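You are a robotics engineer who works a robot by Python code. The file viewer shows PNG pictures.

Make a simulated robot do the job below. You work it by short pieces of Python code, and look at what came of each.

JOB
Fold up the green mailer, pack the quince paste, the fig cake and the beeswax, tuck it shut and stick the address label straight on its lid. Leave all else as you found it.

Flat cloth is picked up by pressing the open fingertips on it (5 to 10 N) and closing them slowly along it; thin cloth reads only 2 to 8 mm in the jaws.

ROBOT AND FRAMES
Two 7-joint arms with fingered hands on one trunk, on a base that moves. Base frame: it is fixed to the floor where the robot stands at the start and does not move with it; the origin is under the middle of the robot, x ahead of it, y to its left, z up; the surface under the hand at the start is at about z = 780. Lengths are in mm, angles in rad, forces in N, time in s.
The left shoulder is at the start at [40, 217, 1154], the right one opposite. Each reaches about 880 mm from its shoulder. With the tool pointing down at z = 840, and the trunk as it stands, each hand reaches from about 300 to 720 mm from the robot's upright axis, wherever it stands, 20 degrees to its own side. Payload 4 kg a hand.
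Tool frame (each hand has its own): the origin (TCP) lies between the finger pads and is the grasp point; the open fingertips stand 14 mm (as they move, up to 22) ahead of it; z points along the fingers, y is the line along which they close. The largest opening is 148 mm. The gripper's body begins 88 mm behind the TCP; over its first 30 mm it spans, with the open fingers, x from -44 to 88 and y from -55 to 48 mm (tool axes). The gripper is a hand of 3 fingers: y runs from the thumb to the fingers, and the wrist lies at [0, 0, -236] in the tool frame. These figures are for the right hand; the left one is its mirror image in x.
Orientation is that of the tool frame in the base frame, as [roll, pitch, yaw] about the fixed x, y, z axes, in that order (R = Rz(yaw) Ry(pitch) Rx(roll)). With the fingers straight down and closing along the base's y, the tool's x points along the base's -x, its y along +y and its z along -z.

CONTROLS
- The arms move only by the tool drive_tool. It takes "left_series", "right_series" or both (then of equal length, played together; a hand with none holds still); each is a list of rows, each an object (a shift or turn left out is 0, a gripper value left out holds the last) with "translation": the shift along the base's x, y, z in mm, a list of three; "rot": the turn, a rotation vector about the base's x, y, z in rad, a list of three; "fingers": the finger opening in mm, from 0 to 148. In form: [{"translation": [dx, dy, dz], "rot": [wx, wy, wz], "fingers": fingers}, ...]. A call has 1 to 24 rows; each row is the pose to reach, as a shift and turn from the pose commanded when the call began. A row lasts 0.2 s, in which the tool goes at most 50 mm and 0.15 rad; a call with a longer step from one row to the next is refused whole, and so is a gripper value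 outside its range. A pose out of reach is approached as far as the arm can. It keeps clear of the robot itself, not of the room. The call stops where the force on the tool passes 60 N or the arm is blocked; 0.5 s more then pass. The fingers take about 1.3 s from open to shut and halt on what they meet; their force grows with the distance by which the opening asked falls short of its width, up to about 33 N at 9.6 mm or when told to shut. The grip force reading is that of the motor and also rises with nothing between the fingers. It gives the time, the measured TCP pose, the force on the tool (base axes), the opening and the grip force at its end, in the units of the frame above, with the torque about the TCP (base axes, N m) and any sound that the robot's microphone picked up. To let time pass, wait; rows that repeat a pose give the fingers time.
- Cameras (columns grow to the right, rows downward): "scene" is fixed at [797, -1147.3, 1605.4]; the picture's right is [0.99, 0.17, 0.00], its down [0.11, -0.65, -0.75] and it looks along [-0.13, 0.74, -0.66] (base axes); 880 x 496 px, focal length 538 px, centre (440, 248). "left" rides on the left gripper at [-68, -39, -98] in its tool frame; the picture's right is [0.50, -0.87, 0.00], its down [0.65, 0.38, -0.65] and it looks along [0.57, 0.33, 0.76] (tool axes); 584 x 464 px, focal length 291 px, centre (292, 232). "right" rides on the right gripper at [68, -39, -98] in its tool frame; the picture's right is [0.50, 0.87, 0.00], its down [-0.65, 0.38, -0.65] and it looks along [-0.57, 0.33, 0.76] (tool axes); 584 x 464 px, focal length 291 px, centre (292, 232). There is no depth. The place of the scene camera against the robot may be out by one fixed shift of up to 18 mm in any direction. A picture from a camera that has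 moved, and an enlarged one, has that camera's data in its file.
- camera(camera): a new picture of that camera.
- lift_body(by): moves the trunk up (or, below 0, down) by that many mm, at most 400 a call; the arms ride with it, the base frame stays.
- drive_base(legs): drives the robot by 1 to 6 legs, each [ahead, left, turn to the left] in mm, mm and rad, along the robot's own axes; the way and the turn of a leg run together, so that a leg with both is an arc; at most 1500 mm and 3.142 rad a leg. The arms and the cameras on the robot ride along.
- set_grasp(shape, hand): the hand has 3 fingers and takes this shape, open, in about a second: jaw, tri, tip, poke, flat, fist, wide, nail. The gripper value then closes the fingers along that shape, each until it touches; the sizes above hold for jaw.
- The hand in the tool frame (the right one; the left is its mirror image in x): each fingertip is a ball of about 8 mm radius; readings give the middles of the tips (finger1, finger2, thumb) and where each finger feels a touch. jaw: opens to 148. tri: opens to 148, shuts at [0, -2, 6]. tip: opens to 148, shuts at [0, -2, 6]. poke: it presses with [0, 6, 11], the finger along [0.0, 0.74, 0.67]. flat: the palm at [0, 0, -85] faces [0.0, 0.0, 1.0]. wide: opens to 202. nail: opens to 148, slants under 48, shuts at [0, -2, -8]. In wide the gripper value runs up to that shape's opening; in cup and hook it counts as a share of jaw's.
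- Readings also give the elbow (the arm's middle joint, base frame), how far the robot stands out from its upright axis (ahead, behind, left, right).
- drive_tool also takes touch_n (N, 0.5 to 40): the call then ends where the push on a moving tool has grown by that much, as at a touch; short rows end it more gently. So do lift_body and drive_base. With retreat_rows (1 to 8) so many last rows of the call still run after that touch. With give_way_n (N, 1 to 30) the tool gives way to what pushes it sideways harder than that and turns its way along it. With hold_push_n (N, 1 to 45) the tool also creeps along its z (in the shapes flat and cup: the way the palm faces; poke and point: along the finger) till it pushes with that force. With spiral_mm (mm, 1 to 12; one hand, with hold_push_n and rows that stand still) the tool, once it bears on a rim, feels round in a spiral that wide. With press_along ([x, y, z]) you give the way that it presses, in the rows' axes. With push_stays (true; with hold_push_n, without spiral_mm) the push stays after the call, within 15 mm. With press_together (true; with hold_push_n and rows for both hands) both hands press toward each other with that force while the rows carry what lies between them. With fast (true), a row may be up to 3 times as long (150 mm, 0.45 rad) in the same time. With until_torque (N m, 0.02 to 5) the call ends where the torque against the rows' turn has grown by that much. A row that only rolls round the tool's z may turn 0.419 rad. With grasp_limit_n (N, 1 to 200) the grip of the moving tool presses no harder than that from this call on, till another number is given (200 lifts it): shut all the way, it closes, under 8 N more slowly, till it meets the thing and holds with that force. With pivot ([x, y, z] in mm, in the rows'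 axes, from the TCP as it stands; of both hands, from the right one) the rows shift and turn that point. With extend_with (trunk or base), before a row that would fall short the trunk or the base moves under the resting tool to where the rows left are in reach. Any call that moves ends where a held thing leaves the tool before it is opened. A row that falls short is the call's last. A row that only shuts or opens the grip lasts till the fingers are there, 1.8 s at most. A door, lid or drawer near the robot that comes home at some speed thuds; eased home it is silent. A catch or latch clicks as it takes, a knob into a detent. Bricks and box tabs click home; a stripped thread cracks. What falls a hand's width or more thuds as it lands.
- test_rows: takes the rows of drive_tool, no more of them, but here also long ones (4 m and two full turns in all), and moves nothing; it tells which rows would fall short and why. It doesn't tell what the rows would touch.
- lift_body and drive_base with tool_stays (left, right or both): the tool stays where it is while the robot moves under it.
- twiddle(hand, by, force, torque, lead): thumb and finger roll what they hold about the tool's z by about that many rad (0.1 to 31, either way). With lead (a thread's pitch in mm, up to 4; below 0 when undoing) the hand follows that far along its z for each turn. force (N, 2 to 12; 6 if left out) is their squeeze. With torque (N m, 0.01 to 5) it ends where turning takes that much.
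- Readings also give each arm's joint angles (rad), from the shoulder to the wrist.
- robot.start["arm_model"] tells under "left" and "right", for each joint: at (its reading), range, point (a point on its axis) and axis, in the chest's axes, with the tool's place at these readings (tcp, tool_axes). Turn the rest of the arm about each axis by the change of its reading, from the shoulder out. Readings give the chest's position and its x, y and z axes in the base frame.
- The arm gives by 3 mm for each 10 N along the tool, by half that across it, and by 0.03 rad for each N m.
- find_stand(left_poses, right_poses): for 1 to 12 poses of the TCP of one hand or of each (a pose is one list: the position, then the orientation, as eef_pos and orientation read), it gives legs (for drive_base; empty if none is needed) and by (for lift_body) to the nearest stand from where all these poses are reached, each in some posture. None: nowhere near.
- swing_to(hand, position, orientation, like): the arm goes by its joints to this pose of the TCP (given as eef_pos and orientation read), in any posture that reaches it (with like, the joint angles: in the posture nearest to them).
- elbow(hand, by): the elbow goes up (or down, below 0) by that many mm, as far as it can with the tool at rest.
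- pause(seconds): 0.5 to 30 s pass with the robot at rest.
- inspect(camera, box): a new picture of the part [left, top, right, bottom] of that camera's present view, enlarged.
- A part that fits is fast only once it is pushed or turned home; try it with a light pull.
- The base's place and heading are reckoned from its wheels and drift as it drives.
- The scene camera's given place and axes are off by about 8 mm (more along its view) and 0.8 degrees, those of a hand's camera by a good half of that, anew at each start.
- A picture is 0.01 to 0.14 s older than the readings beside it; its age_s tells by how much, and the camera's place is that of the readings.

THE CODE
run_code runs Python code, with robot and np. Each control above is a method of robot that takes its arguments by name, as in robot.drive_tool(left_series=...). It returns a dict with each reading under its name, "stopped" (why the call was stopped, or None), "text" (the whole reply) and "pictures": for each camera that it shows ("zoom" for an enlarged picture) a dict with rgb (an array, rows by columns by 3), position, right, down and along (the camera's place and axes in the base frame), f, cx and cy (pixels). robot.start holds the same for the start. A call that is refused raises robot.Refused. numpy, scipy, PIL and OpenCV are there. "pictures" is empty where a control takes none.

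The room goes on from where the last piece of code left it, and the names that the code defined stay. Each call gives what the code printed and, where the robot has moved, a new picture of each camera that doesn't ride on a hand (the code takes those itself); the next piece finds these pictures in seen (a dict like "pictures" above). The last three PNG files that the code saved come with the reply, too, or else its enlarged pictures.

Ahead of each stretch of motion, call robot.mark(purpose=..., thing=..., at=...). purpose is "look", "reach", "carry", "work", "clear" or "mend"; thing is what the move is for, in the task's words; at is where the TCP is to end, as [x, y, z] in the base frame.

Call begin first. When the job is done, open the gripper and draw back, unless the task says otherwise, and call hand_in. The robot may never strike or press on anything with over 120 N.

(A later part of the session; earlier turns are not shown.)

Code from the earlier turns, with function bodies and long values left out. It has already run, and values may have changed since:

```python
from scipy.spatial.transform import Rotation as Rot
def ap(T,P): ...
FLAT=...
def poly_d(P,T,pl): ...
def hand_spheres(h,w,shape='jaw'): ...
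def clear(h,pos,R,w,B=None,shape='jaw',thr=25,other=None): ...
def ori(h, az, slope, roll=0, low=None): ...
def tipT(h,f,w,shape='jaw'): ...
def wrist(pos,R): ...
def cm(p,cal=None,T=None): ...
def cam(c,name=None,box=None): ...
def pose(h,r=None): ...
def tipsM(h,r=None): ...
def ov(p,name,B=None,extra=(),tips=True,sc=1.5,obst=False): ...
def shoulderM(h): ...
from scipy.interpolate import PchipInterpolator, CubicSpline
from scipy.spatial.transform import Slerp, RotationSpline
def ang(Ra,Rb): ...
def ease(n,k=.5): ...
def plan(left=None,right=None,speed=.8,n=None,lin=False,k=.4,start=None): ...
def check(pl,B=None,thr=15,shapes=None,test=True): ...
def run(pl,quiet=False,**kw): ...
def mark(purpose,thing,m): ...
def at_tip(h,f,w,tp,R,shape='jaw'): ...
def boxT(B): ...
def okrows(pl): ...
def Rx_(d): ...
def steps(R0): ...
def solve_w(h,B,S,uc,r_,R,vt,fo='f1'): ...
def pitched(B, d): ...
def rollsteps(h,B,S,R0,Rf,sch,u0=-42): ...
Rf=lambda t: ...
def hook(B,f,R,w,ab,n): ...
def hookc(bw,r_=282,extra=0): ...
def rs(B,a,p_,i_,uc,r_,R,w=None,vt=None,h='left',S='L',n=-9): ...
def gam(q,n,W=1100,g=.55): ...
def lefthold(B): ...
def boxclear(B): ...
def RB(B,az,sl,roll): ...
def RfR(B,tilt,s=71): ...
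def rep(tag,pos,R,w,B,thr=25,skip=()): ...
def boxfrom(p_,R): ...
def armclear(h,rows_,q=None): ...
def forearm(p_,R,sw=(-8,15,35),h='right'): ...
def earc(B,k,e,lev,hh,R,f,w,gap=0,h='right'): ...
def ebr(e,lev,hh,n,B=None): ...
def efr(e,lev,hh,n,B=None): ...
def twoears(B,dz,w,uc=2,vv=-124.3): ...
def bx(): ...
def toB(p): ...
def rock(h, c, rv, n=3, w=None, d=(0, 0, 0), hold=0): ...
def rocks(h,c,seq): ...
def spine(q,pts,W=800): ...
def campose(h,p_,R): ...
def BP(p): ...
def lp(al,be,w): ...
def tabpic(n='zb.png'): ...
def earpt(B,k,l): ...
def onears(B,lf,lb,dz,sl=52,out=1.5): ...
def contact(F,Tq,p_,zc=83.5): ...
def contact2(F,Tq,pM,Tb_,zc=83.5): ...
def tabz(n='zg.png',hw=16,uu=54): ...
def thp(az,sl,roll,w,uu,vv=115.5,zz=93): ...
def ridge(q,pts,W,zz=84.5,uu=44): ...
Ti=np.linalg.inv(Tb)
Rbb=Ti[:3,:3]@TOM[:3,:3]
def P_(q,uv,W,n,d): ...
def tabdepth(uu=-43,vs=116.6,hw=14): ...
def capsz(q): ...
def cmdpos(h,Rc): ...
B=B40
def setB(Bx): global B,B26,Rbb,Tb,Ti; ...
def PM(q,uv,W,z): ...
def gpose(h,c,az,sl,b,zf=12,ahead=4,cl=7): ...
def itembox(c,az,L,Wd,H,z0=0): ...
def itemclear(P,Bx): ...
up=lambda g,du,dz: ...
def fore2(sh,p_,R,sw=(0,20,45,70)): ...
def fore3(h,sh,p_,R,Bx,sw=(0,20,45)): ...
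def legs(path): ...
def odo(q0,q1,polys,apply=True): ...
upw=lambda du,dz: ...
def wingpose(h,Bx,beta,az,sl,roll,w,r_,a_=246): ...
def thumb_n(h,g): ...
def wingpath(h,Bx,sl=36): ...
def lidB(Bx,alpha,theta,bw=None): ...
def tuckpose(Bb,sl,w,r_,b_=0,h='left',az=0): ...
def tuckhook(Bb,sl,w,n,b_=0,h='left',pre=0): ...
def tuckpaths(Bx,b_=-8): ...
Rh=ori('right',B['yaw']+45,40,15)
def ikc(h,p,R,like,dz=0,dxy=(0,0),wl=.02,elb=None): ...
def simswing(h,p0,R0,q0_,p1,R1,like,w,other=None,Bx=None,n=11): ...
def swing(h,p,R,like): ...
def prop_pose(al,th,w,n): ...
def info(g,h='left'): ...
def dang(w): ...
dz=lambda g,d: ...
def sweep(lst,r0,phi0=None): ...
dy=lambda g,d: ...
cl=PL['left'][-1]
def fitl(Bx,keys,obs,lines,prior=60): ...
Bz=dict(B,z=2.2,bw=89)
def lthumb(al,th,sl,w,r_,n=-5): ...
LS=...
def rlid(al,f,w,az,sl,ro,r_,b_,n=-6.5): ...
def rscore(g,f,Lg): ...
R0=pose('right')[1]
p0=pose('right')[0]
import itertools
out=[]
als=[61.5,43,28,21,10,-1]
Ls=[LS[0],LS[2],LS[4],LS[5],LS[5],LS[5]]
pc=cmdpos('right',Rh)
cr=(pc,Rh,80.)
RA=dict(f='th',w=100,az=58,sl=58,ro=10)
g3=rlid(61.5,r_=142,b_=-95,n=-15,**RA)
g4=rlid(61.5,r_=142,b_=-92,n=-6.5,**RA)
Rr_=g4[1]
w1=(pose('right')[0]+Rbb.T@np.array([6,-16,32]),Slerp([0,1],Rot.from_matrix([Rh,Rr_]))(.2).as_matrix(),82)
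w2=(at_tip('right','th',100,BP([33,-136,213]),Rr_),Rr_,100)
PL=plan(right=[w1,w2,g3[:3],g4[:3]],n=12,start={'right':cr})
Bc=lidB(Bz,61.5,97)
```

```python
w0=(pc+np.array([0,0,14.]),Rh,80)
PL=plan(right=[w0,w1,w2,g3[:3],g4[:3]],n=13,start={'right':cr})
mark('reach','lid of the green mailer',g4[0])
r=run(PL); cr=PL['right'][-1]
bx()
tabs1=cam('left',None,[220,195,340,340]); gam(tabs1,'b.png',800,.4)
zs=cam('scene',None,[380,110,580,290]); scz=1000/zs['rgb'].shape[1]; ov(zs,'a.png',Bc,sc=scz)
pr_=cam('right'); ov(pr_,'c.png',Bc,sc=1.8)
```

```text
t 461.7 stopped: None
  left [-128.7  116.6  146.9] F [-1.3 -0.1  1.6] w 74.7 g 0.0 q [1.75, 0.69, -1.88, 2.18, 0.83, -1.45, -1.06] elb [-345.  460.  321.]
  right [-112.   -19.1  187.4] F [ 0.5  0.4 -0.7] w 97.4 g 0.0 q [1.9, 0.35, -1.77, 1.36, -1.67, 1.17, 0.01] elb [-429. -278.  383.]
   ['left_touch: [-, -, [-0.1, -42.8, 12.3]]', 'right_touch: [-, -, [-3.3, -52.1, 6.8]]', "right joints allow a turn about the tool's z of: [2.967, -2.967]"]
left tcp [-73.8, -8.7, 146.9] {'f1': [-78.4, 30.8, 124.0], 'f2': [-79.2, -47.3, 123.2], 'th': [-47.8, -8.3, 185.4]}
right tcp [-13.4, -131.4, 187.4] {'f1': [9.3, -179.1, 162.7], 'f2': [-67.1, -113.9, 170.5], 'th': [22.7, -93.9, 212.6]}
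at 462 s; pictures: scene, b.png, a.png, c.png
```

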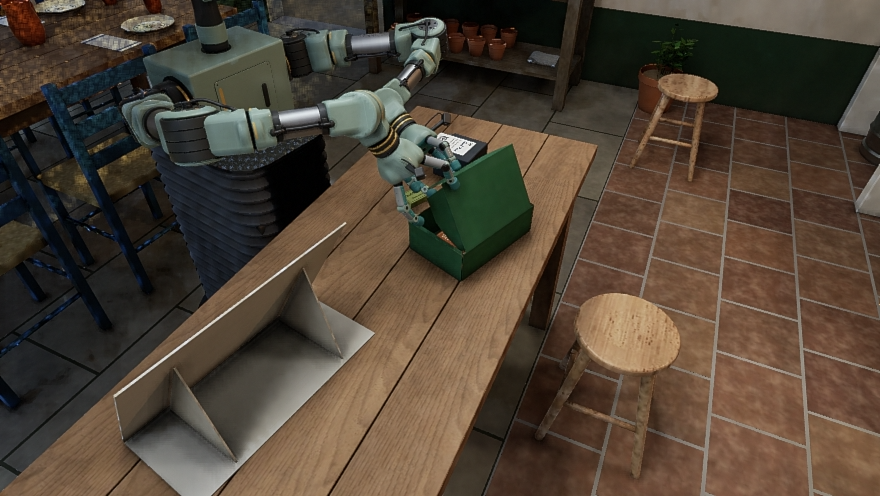

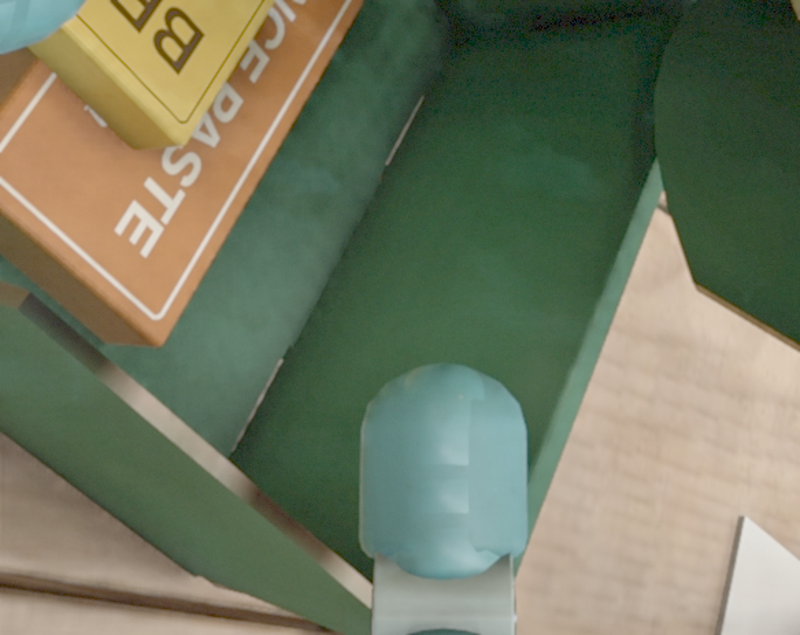

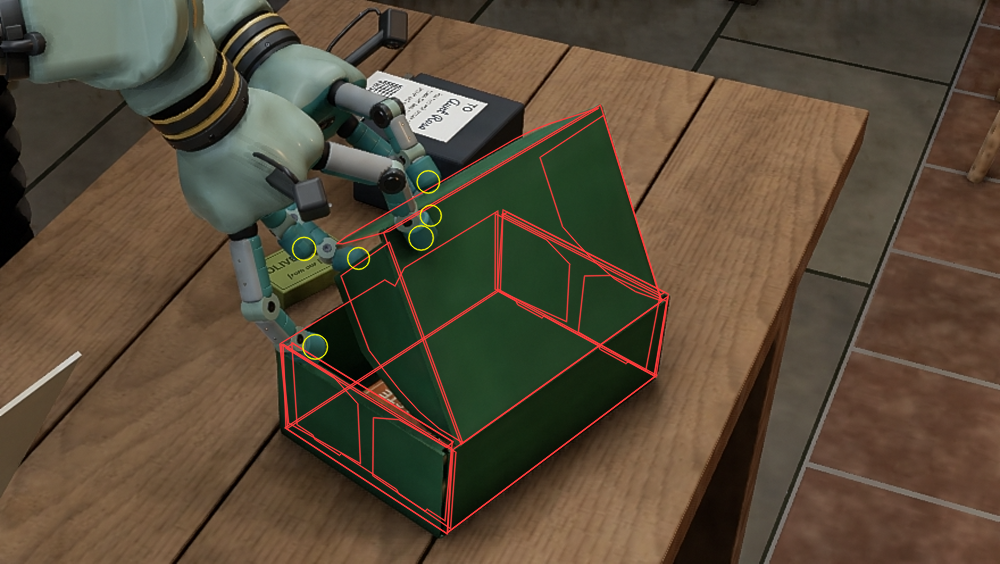

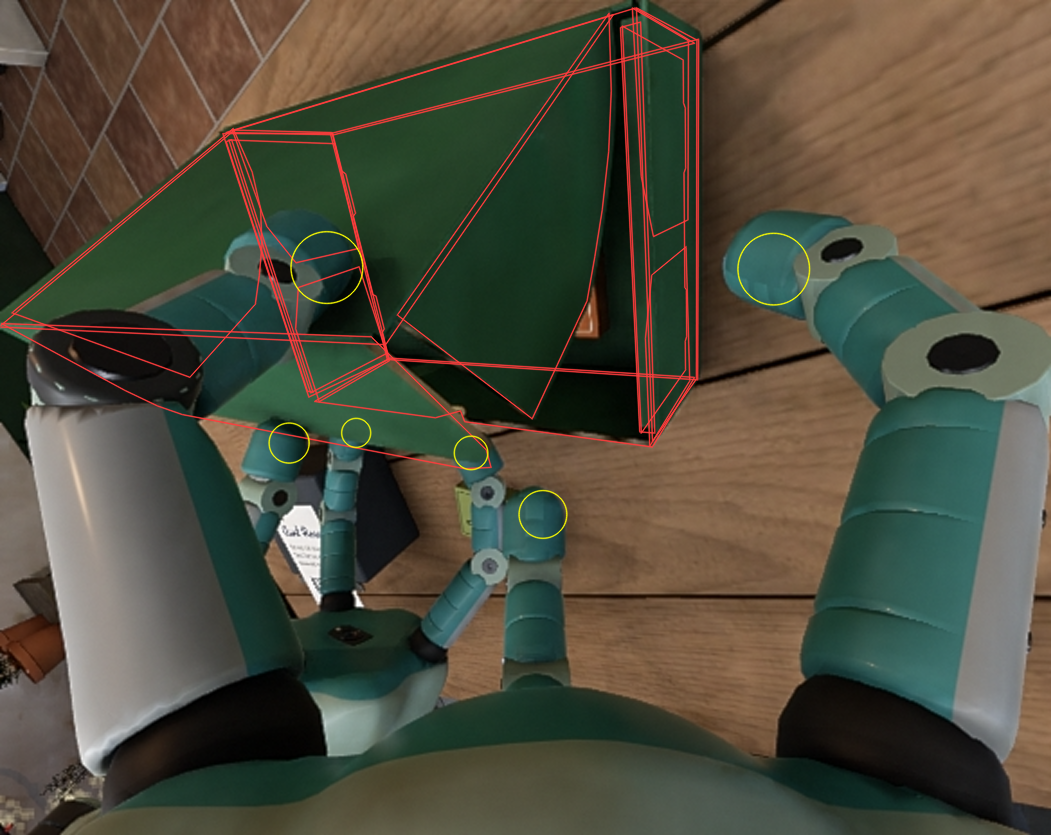

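```python
LP=[(52,98,34,62,53),(43,99,42,50,46),(36,100,48,44,45),(30,101,53,42,44),(23,100,56,42,43)]
LS=[lthumb(*a) for a in LP]
rr=lambda al:142-6*(61.5-al)/61.5
RS=[rlid(a[0],r_=rr(a[0]),b_=-92,n=-6.5,**RA) for a in LP]
def sync(Ls,Rs,n,cl,cr,k=.4):
    # both hands on one parameter
    out={}
    t=np.linspace(0,1,len(Ls)+1)
    for h,G,s0 in (('left',Ls,cl),('right',Rs,cr)):
        ww=[s0]+[g[:3] for g in G]; fp=PchipInterpolator(t,np.array([w[0] for w in ww])); fr=Slerp(t,Rot.from_matrix([w[1] for w in ww]))
        out[h]=[(fp(s),fr(min(s,1)).as_matrix(),float(np.interp(s,t,[w[2] for w in ww]))) for s in np.r_[0,ease(n,k)]]
    return out
for g,g2 in zip(LS,RS):
    print(ap(Ti,g[0]).round(),clear('left',*g[:3],g[3],'jaw',12,('right',*g2[:3],'jaw')),clear('right',*g2[:3],g[3],'jaw',14))
PLa=sync(LS,RS,14,cl,cr); print(okrows(PLa))
PL=sync(LS[:4],RS[:4],14,cl,cr)
mark('work','lid of the green mailer',RS[3][0])
r=run(PL); cl=PL['left'][-1]; cr=PL['right'][-1]
bx(); print(r['left_fingertips'])
Bc=LS[3][3]
zs=cam('scene',None,[380,130,560,290]); scz=1000/zs['rgb'].shape[1]; ov(zs,'a.png',Bc,sc=scz)
pl_=cam('left'); ov(pl_,'b.png',Bc,sc=1.8)
pr_=cam('right'); ov(pr_,'c.png',Bc,sc=1.8)
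```

```text
[-81.  -7. 143.] [(-4, 'thtip', 'tuck')] [(-2, 'thtip', 'lid'), (4, 'th', 'tuck'), (12, 'th', 'wR')]
[-89.  -7. 134.] [(-4, 'thtip', 'tuck')] [(-2, 'thtip', 'lid'), (6, 'th', 'tuck'), (13, 'th', 'wR')]
[-95.  -7. 121.] [(-4, 'thtip', 'tuck')] [(-2, 'thtip', 'lid'), (7, 'th', 'tuck'), (13, 'thtip', 'wR')]
[-99.  -7. 109.] [(-4, 'thtip', 'tuck')] [(-2, 'thtip', 'lid'), (8, 'th', 'tuck'), (13, 'thtip', 'wR')]
[-104.   -7.   92.] [(-4, 'thtip', 'tuck'), (11, 'th', 'lid')] [(-2, 'thtip', 'lid'), (10, 'thtip', 'tuck'), (13, 'thtip', 'wR')]
(True, 'every row is in reach')
t 465.0 stopped: None
  left [-152.3  125.7  109.8] F [-1.   1.5  0.9] w 41.9 g 0.1 q [1.89, 0.62, -1.93, 2.01, 1.44, -1.3, -1.39] elb [-346.  442.  363.]
  right [-164.4   -0.2  134.9] F [ 0.9 -0.2  1.3] w 98.2 g 0.1 q [1.86, 0.41, -1.81, 1.66, -1.85, 1.06, 0.34] elb [-434. -301.  366.]
   ['left_touch: [-, -, [4.7, -29.4, 14.4]]', 'right_touch: [-, -, [-1.1, -51.4, 10.1]]', "left joints allow a turn about the tool's z of: [1.571, -4.363]", "right joints allow a turn about the tool's z of: [3.316, -3.316]"]
left tcp [-99.1, -7.9, 109.8] {'f1': [-107.7, 16.4, 96.3], 'f2': [-108.6, -31.9, 96.2], 'th': [-74.7, -8.3, 121.8]}
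right tcp [-69.0, -130.8, 134.9] {'f1': [-46.4, -178.4, 110.2], 'f2': [-122.8, -113.3, 118.0], 'th': [-34.3, -94.1, 158.7]}
[[-24.4, 15.0, 5.3], [23.9, 15.9, 5.1], [0.4, -26.6, 5.2]]
at 465 s; pictures: scene, a.png, b.png, c.png
```

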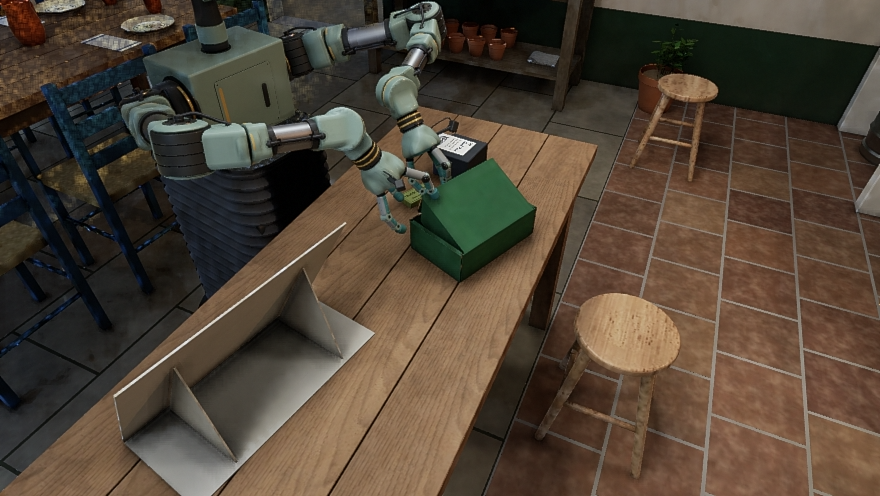

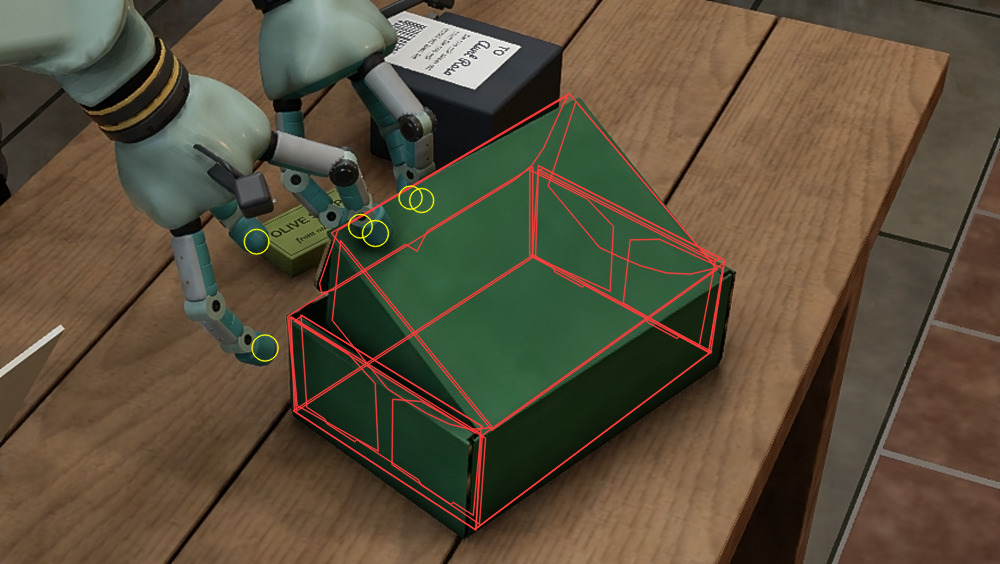

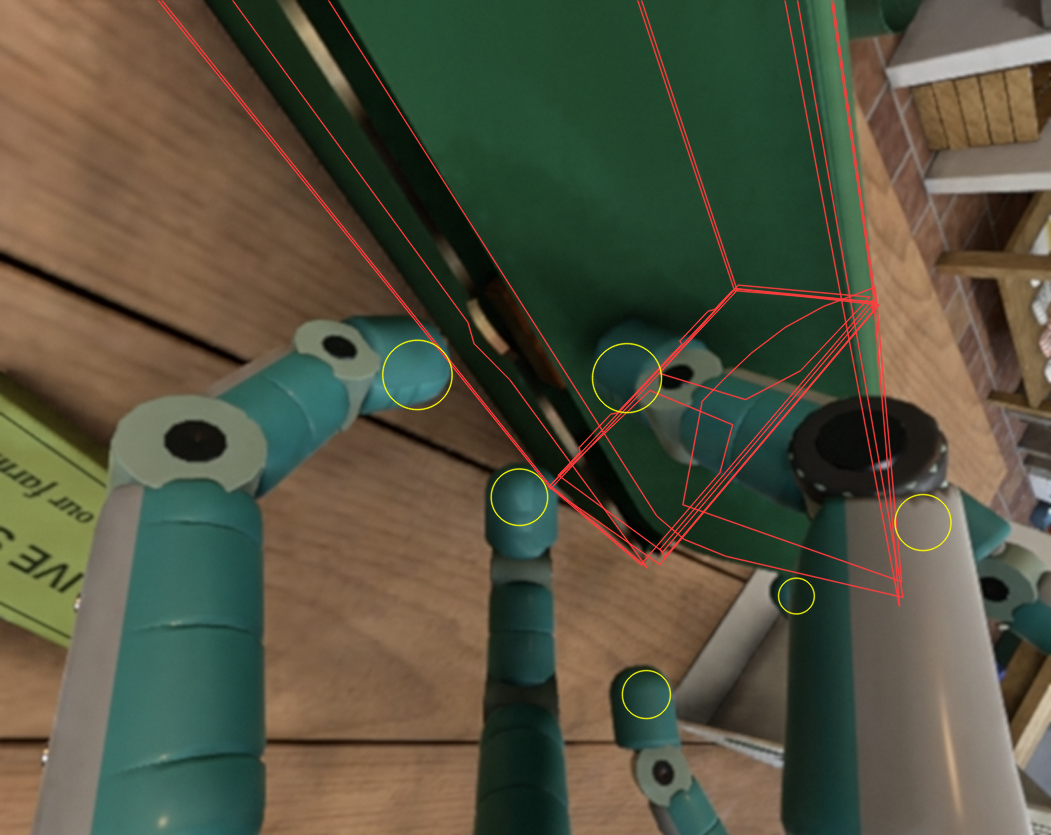

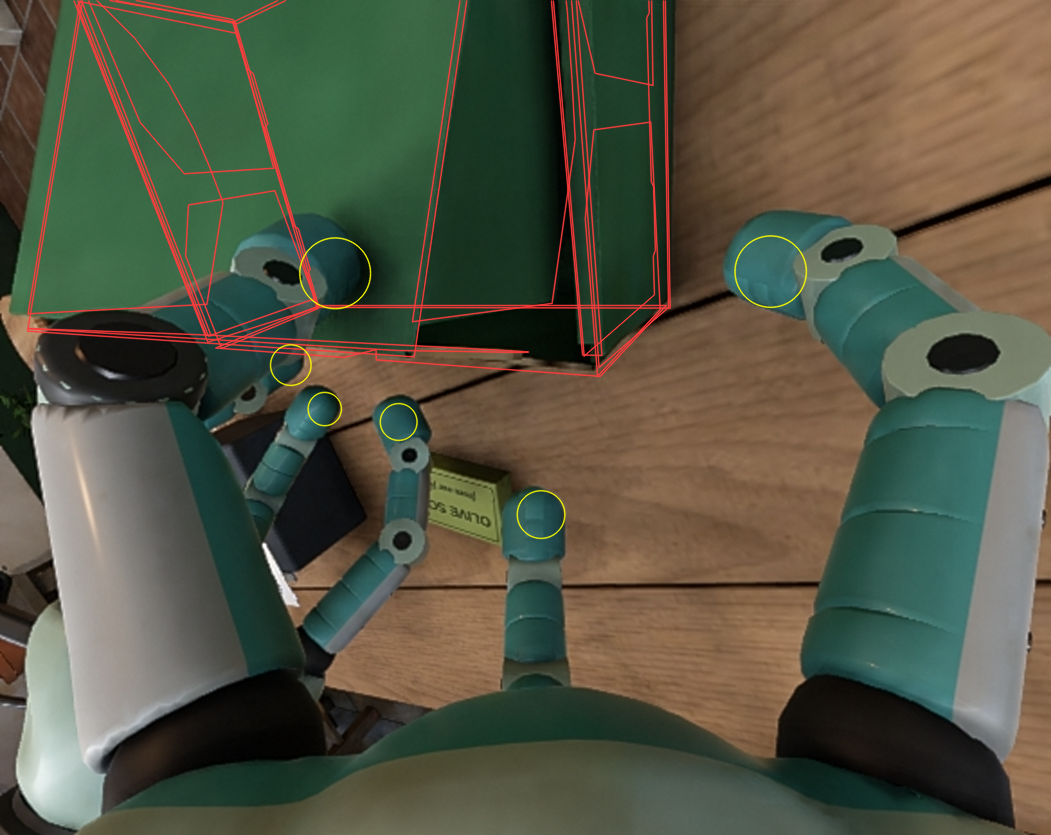

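```python
gam(pl_,'a.png',1168,.6); gam(pr_,'b.png',1168,.6); gam(zs,'c.png',1400,.6)
```

```text
at 465 s; pictures: a.png, b.png, c.png
```

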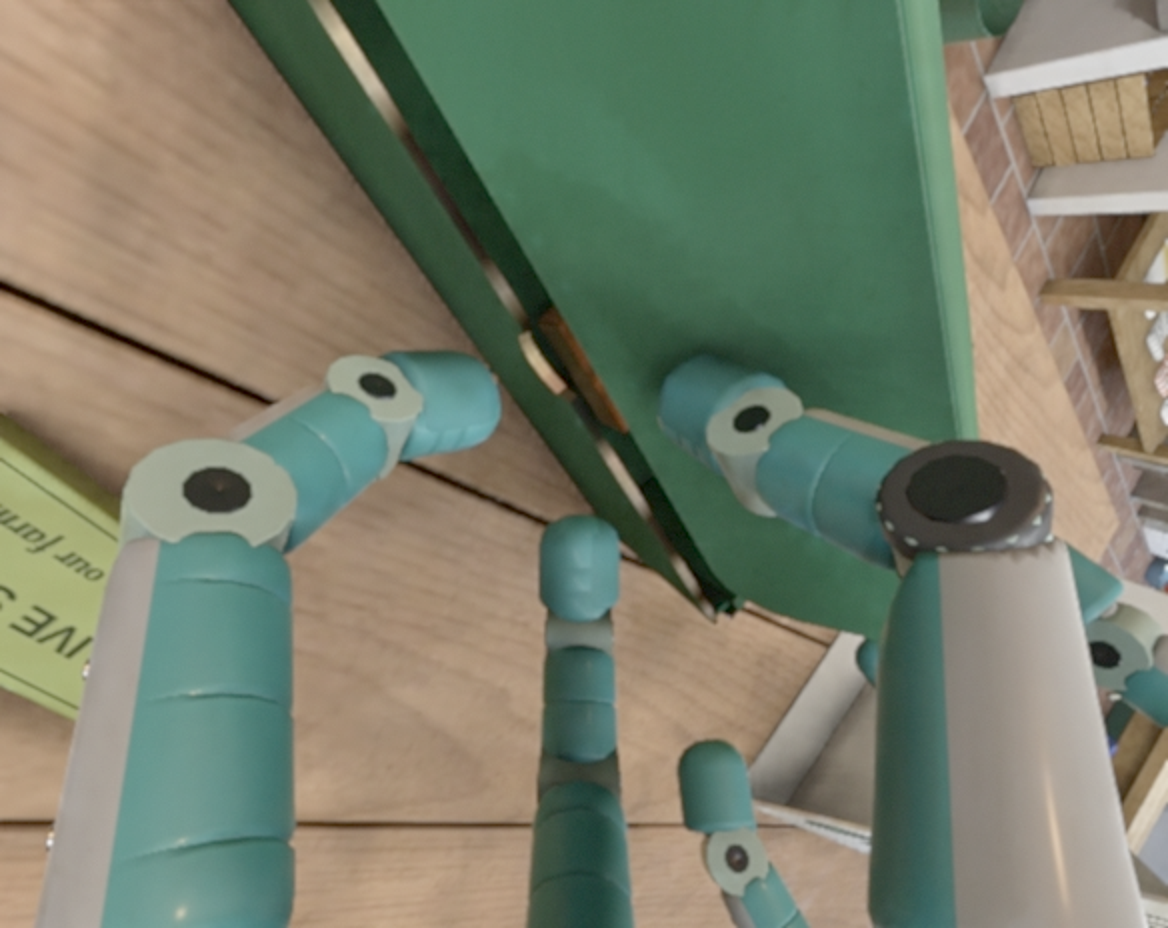

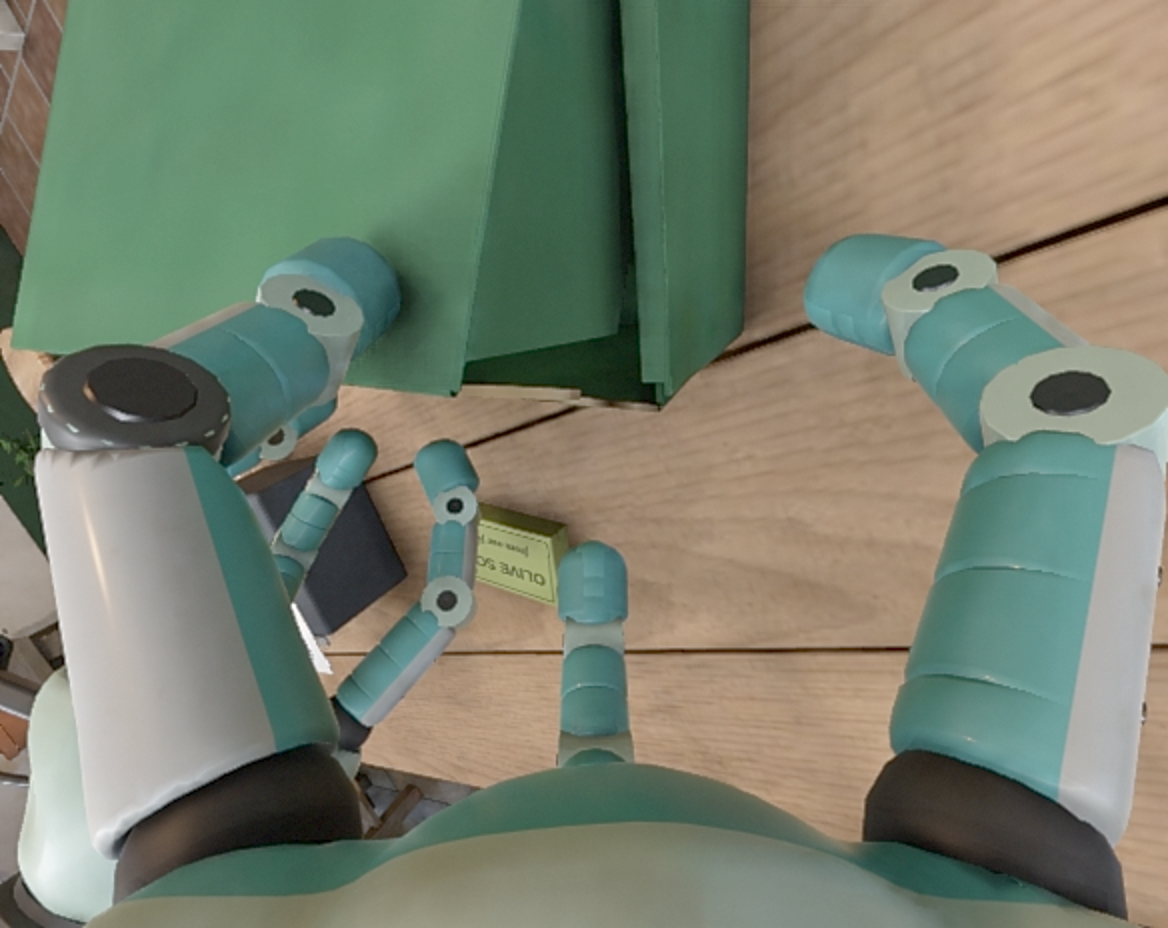

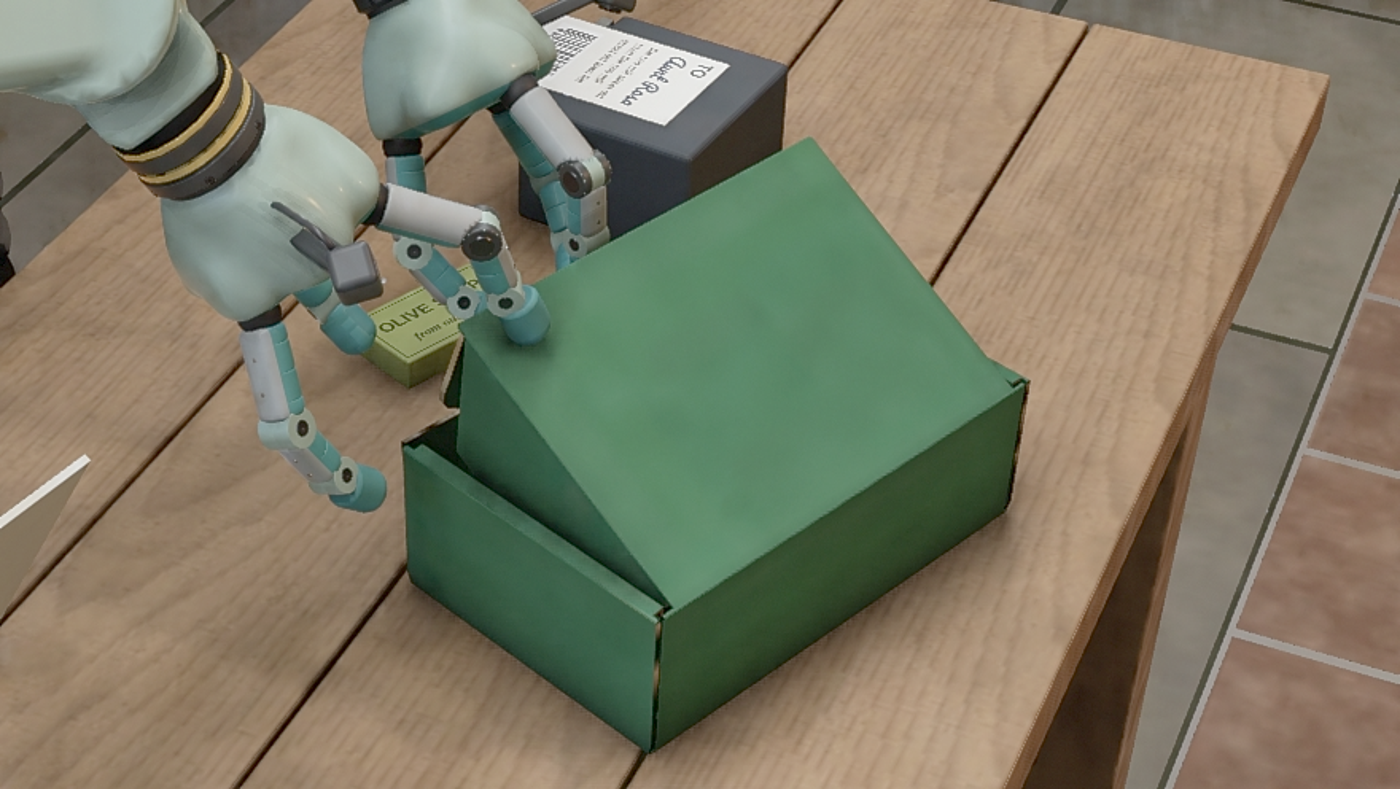

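```python
s3=1400/zs['rgb'].shape[1]
obs=[(zs,s3,'base',(82,-124,0),(651,753)),(zs,s3,'base',(82,124,0),(1007,513)),(zs,s3,'base',(-82,-124,0),(410,580)),
     (zs,s3,'lid',(317.5,114,0),(810,137)),(zs,s3,'lid',(161,-114,0),(672,606)),
     (pr_,2,'lid',(317.5,-114,0),(455,394)),(pr_,2,'lid',(317.5,114,0),(12,347)),(pr_,2,'fw',(-160,-122,0),(661,408)),(pr_,2,'base',(-82,-124,0),(744,330)),
     (pl_,2,'fw',(-160,-122,0),(715,620))]
lines=[(pl_,2,'fw',(-160,-122,0),(-160,122,0),[(310,0),(480,262)]),(pl_,2,'base',(-82,-124,0),(-82,124,0),[(228,0),(560,465)]),
       (pl_,2,'tuck',(390,-90,0),(390,90,0),[(380,0),(630,430)]),(pl_,2,'tuck',(317.5,-90,0),(317.5,90,0),[(905,0),(955,430)]),
       (pr_,2,'tuck',(390,-90,0),(390,90,0),[(578,399)])]
Bf=fitl(dict(Bc,z=1.0),['u','v','yaw','lid','tuck','fw','bw'],obs,lines,prior=5)
Tq=np.linalg.inv(boxT(Bf)['base']); T=boxT(Bf)
print('tuck tip outer',ap(Tq,ap(T['tuck'],[390,0,0])),'wall top inner',ap(Tq,ap(T['fw'],[-160,50,2.5])),'thumb',ap(np.linalg.inv(T['tuck']),tipsM('left')['th'])-[317.5,0,0],'rthumb',ap(np.linalg.inv(T['lid']),tipsM('right')['th'])-[161,0,0])
for al in (30,27,25,23,20):
    for th in (95,98,101):
        Bq=lidB(Bf,al,th); print(al,th,ap(Tq,ap(boxT(Bq)['tuck'],[390,0,0]))[[0,2]].round(1),end=' | ')
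    print()
ov(zs,'a.png',Bf,sc=scz); ov(pl_,'b.png',Bf,sc=1.8); ov(pr_,'c.png',Bf,sc=1.8)
```

```text
{'u': -50.4, 'v': 96.2, 'yaw': -21.4, 'lid': 58.4, 'tuck': 99.5, 'fw': 86.5, 'bw': 91.6} alpha 30.1 res [ 5.2  1.2 -0.  -0.1  2.9  0.7  0.5 -1.   4.8  0.1  0.4  1.2  1.3 -0.8
  1.7  3.6  0.   2.3  0.2  3.3 -1.2 -0.5  1.3  0.6 -0.5 -1.1  1.5 -2.8
  2.4]
tuck tip outer [-82.5  -0.   91.5] wall top inner [-85.8  50.   79.4] thumb [44.7 -9.2 -9.2] rthumb [140.3 -93.4  -6.5]
30 95 [-87.7  93.6] | 30 98 [-84.2  92.1] | 30 101 [-80.7  90.7] | 
27 95 [-88.1  84.9] | 27 98 [-84.6  83.5] | 27 101 [-81.   82.2] | 
25 95 [-88.2  79. ] | 25 98 [-84.6  77.7] | 25 101 [-81.   76.6] | 
23 95 [-88.   73.1] | 23 98 [-84.4  72. ] | 23 101 [-80.8  71. ] | 
20 95 [-87.4  64.4] | 20 98 [-83.8  63.4] | 20 101 [-80.   62.6] |
at 465 s; pictures: a.png, b.png, c.png
```

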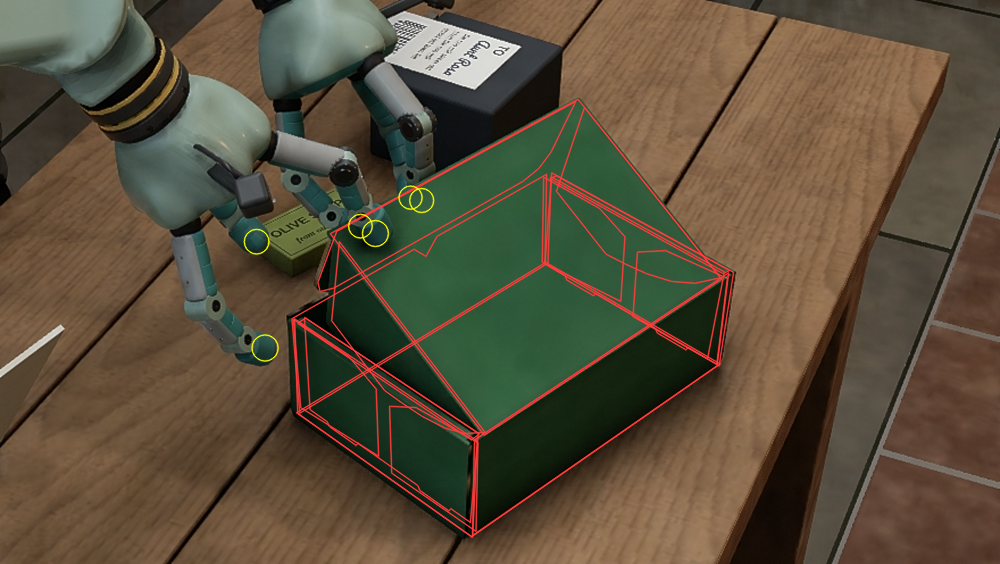

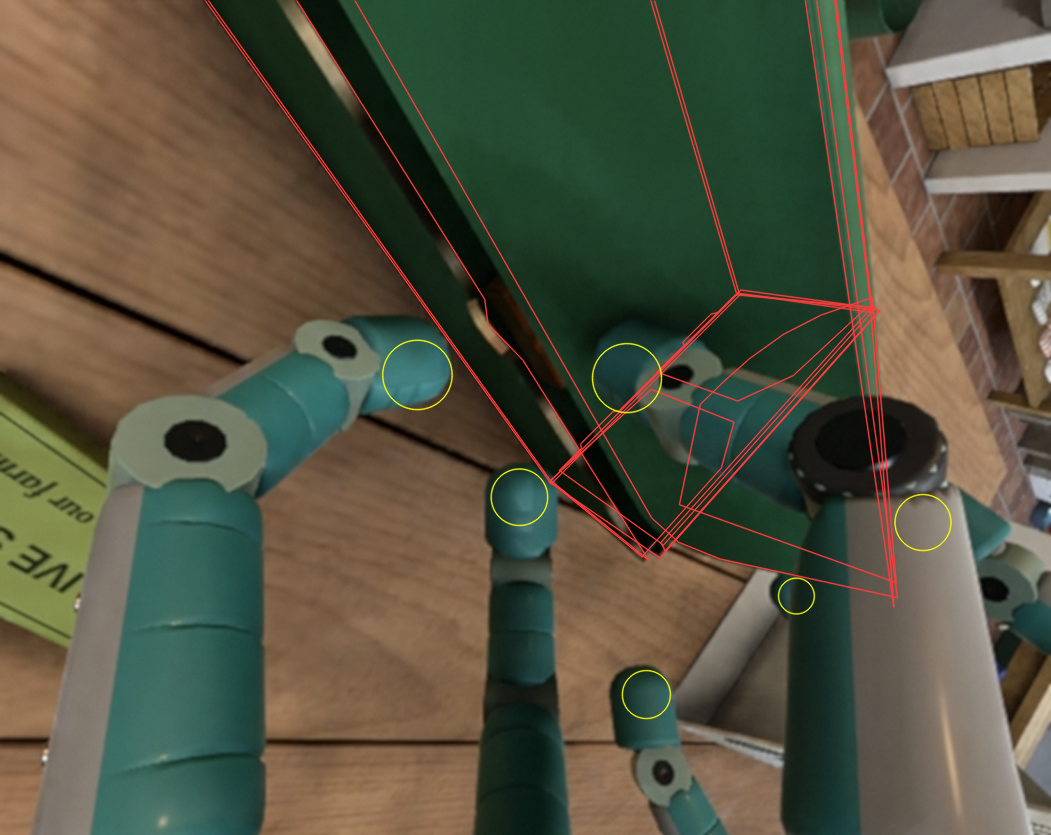

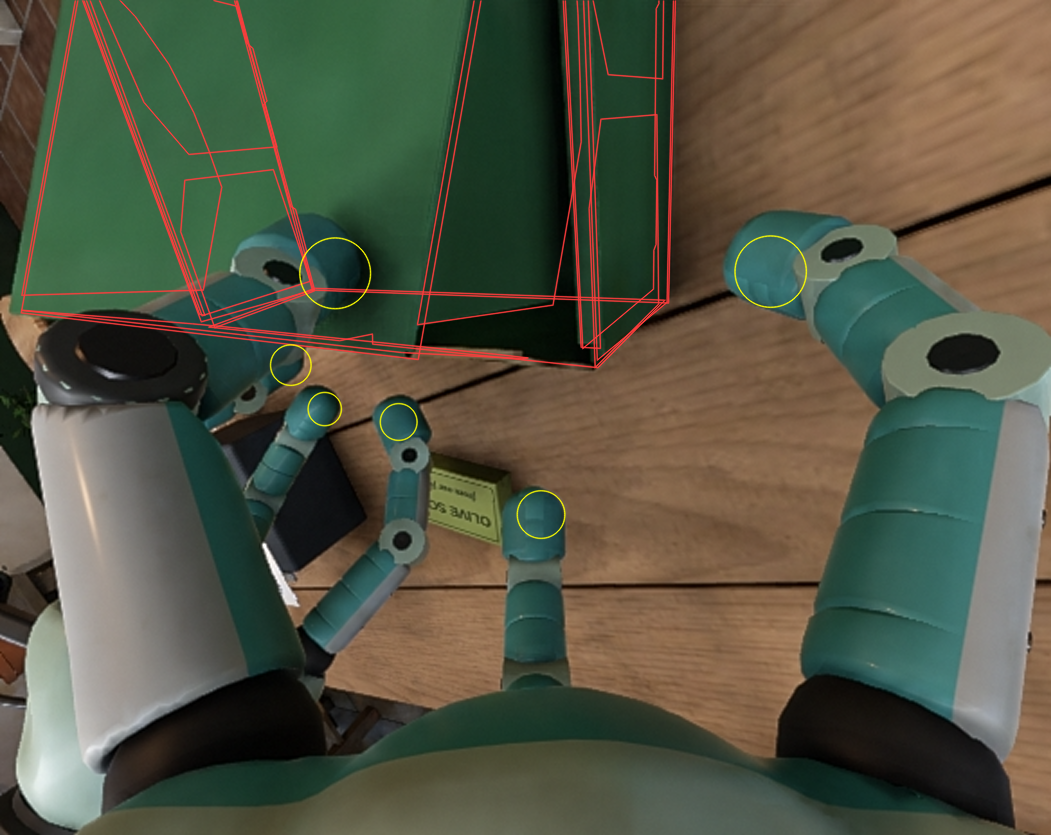

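```python
z3=cam('right',None,[220,160,345,225]); gam(z3,'a.png',1250,.6)
q=cm(pr_); print(ap(Tq,q['position']))
q=cm(pl_); print(ap(Tq,q['position']))
```

```text
[ -20.3 -193.3  239.3]
[-131.7   63.5  207.4]
at 465 s; pictures: a.png
```

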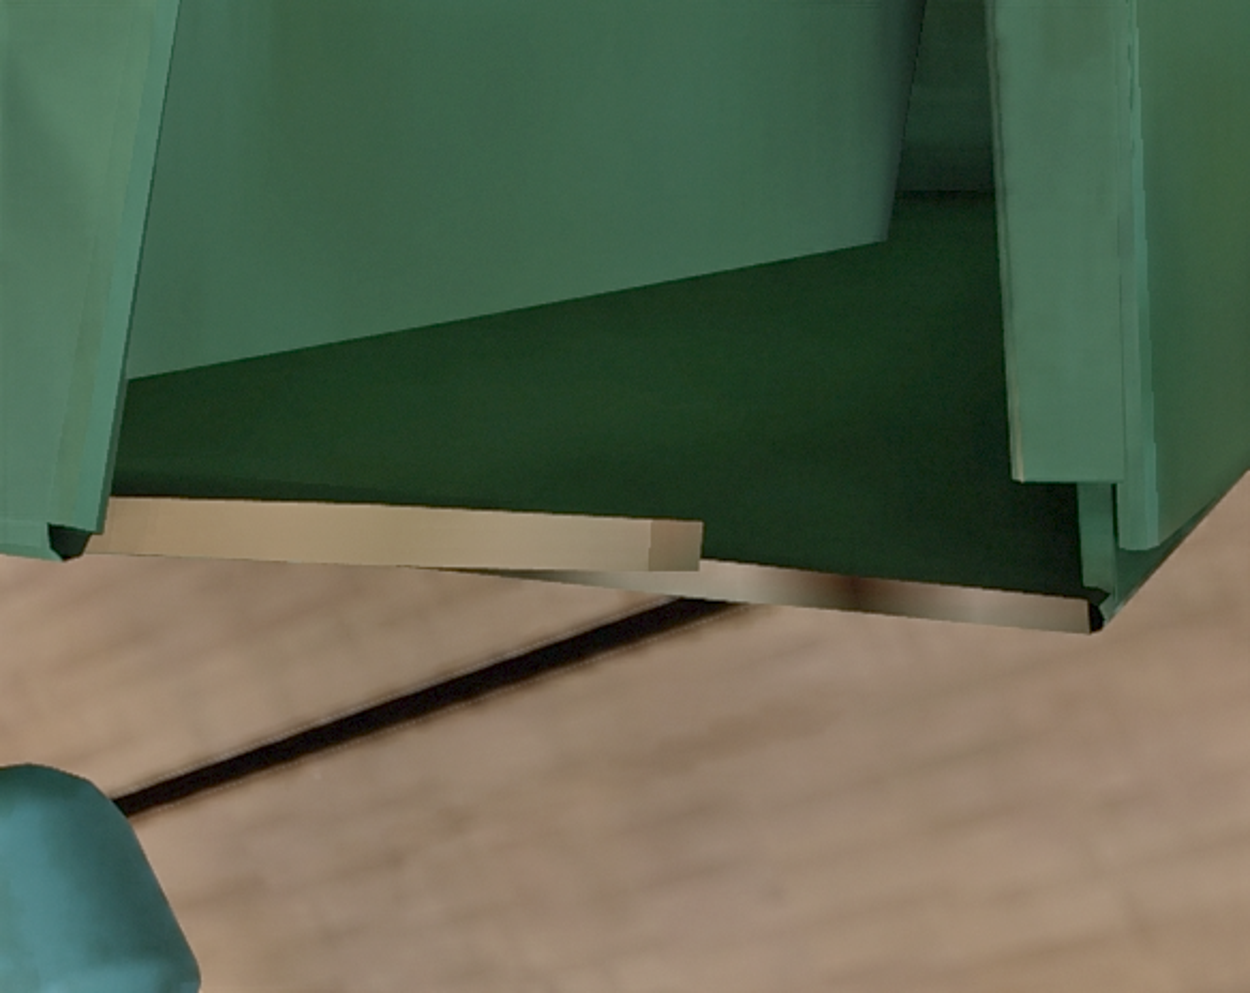

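```python
setB(dict(B,u=Bf['u'],v=Bf['v'],yaw=Bf['yaw'],fw=Bf['fw']))
Bz=dict(B,z=1.0,bw=91.6)
def dL(al,th,r_): return ap(boxT(lidB(Bz,al,th))['tuck'],[317.5+r_,-9.2,-9.2])-ap(boxT(lidB(Bz,30.1,99.5))['tuck'],[317.5+44.7,-9.2,-9.2])
def dR(al,r_): return ap(boxT(lidB(Bz,al,99))['lid'],[161+r_,-93.4,-6.5])-ap(boxT(lidB(Bz,30.1,99))['lid'],[161+140.3,-93.4,-6.5])
cl30,cr30=cl,cr
LS=[(cl[0]+dL(*a),cl[1],cl[2]) for a in [(26.5,101,44.2),(22,101,43.2)]]
RS=[(cr[0]+dR(*a),cr[1],cr[2]) for a in [(26.5,140),(22,139.6)]]
print(Rbb@dL(22,101,43.2),Rbb@dR(22,139.6))
print(clear('left',*LS[-1],lidB(Bz,22,101),'jaw',14))
PL=sync(LS,RS,6,cl,cr)
mark('work','tuck flap of the green mailer',LS[-1][0])
r=run(PL); cl=PL['left'][-1]; cr=PL['right'][-1]
bx()
Bc=lidB(Bz,22,101)
zs=cam('scene',None,[380,130,560,290]); scz=1000/zs['rgb'].shape[1]; ov(zs,'a.png',Bc,sc=scz)
pl_=cam('left'); gam(pl_,'b.png',1168,.6)
z3=cam('right',None,[200,140,365,245]); gam(z3,'c.png',1100,.6)
```

```text
[ -2.7   0.  -22.1] [ -9.1  -0.  -17.6]
[(-2, 'thtip', 'tuck'), (9, 'thtip', 'fw'), (13, 'th', 'lid')]
t 466.8 stopped: None
  left [-154.7  127.1   89. ] F [-1.6  1.3  1.7] w 42.8 g 0.0 q [1.86, 0.62, -1.95, 2.01, 1.38, -1.29, -1.36] elb [-342.  440.  354.]
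  right [-172.1    3.7  117.5] F [0.2 0.2 0.4] w 98.4 g 0.1 q [1.84, 0.42, -1.83, 1.71, -1.9, 1.04, 0.41] elb [-433. -301.  363.]
   ['left_touch: [-, -, [5.8, -30.4, 15.0]]', 'right_touch: [-, -, [-2.5, -52.6, 11.3]]', "left joints allow a turn about the tool's z of: [1.745, -4.363]", "right joints allow a turn about the tool's z of: [3.316, -3.316]"]
left tcp [-108.3, -9.3, 89.0] {'f1': [-118.0, 14.7, 75.6], 'f2': [-117.1, -33.6, 75.4], 'th': [-82.0, -7.8, 102.2]}
right tcp [-79.4, -130.5, 117.5] {'f1': [-54.9, -177.2, 92.8], 'f2': [-133.8, -115.1, 100.6], 'th': [-44.9, -90.4, 143.6]}
at 467 s; pictures: scene, a.png, b.png, c.png
```

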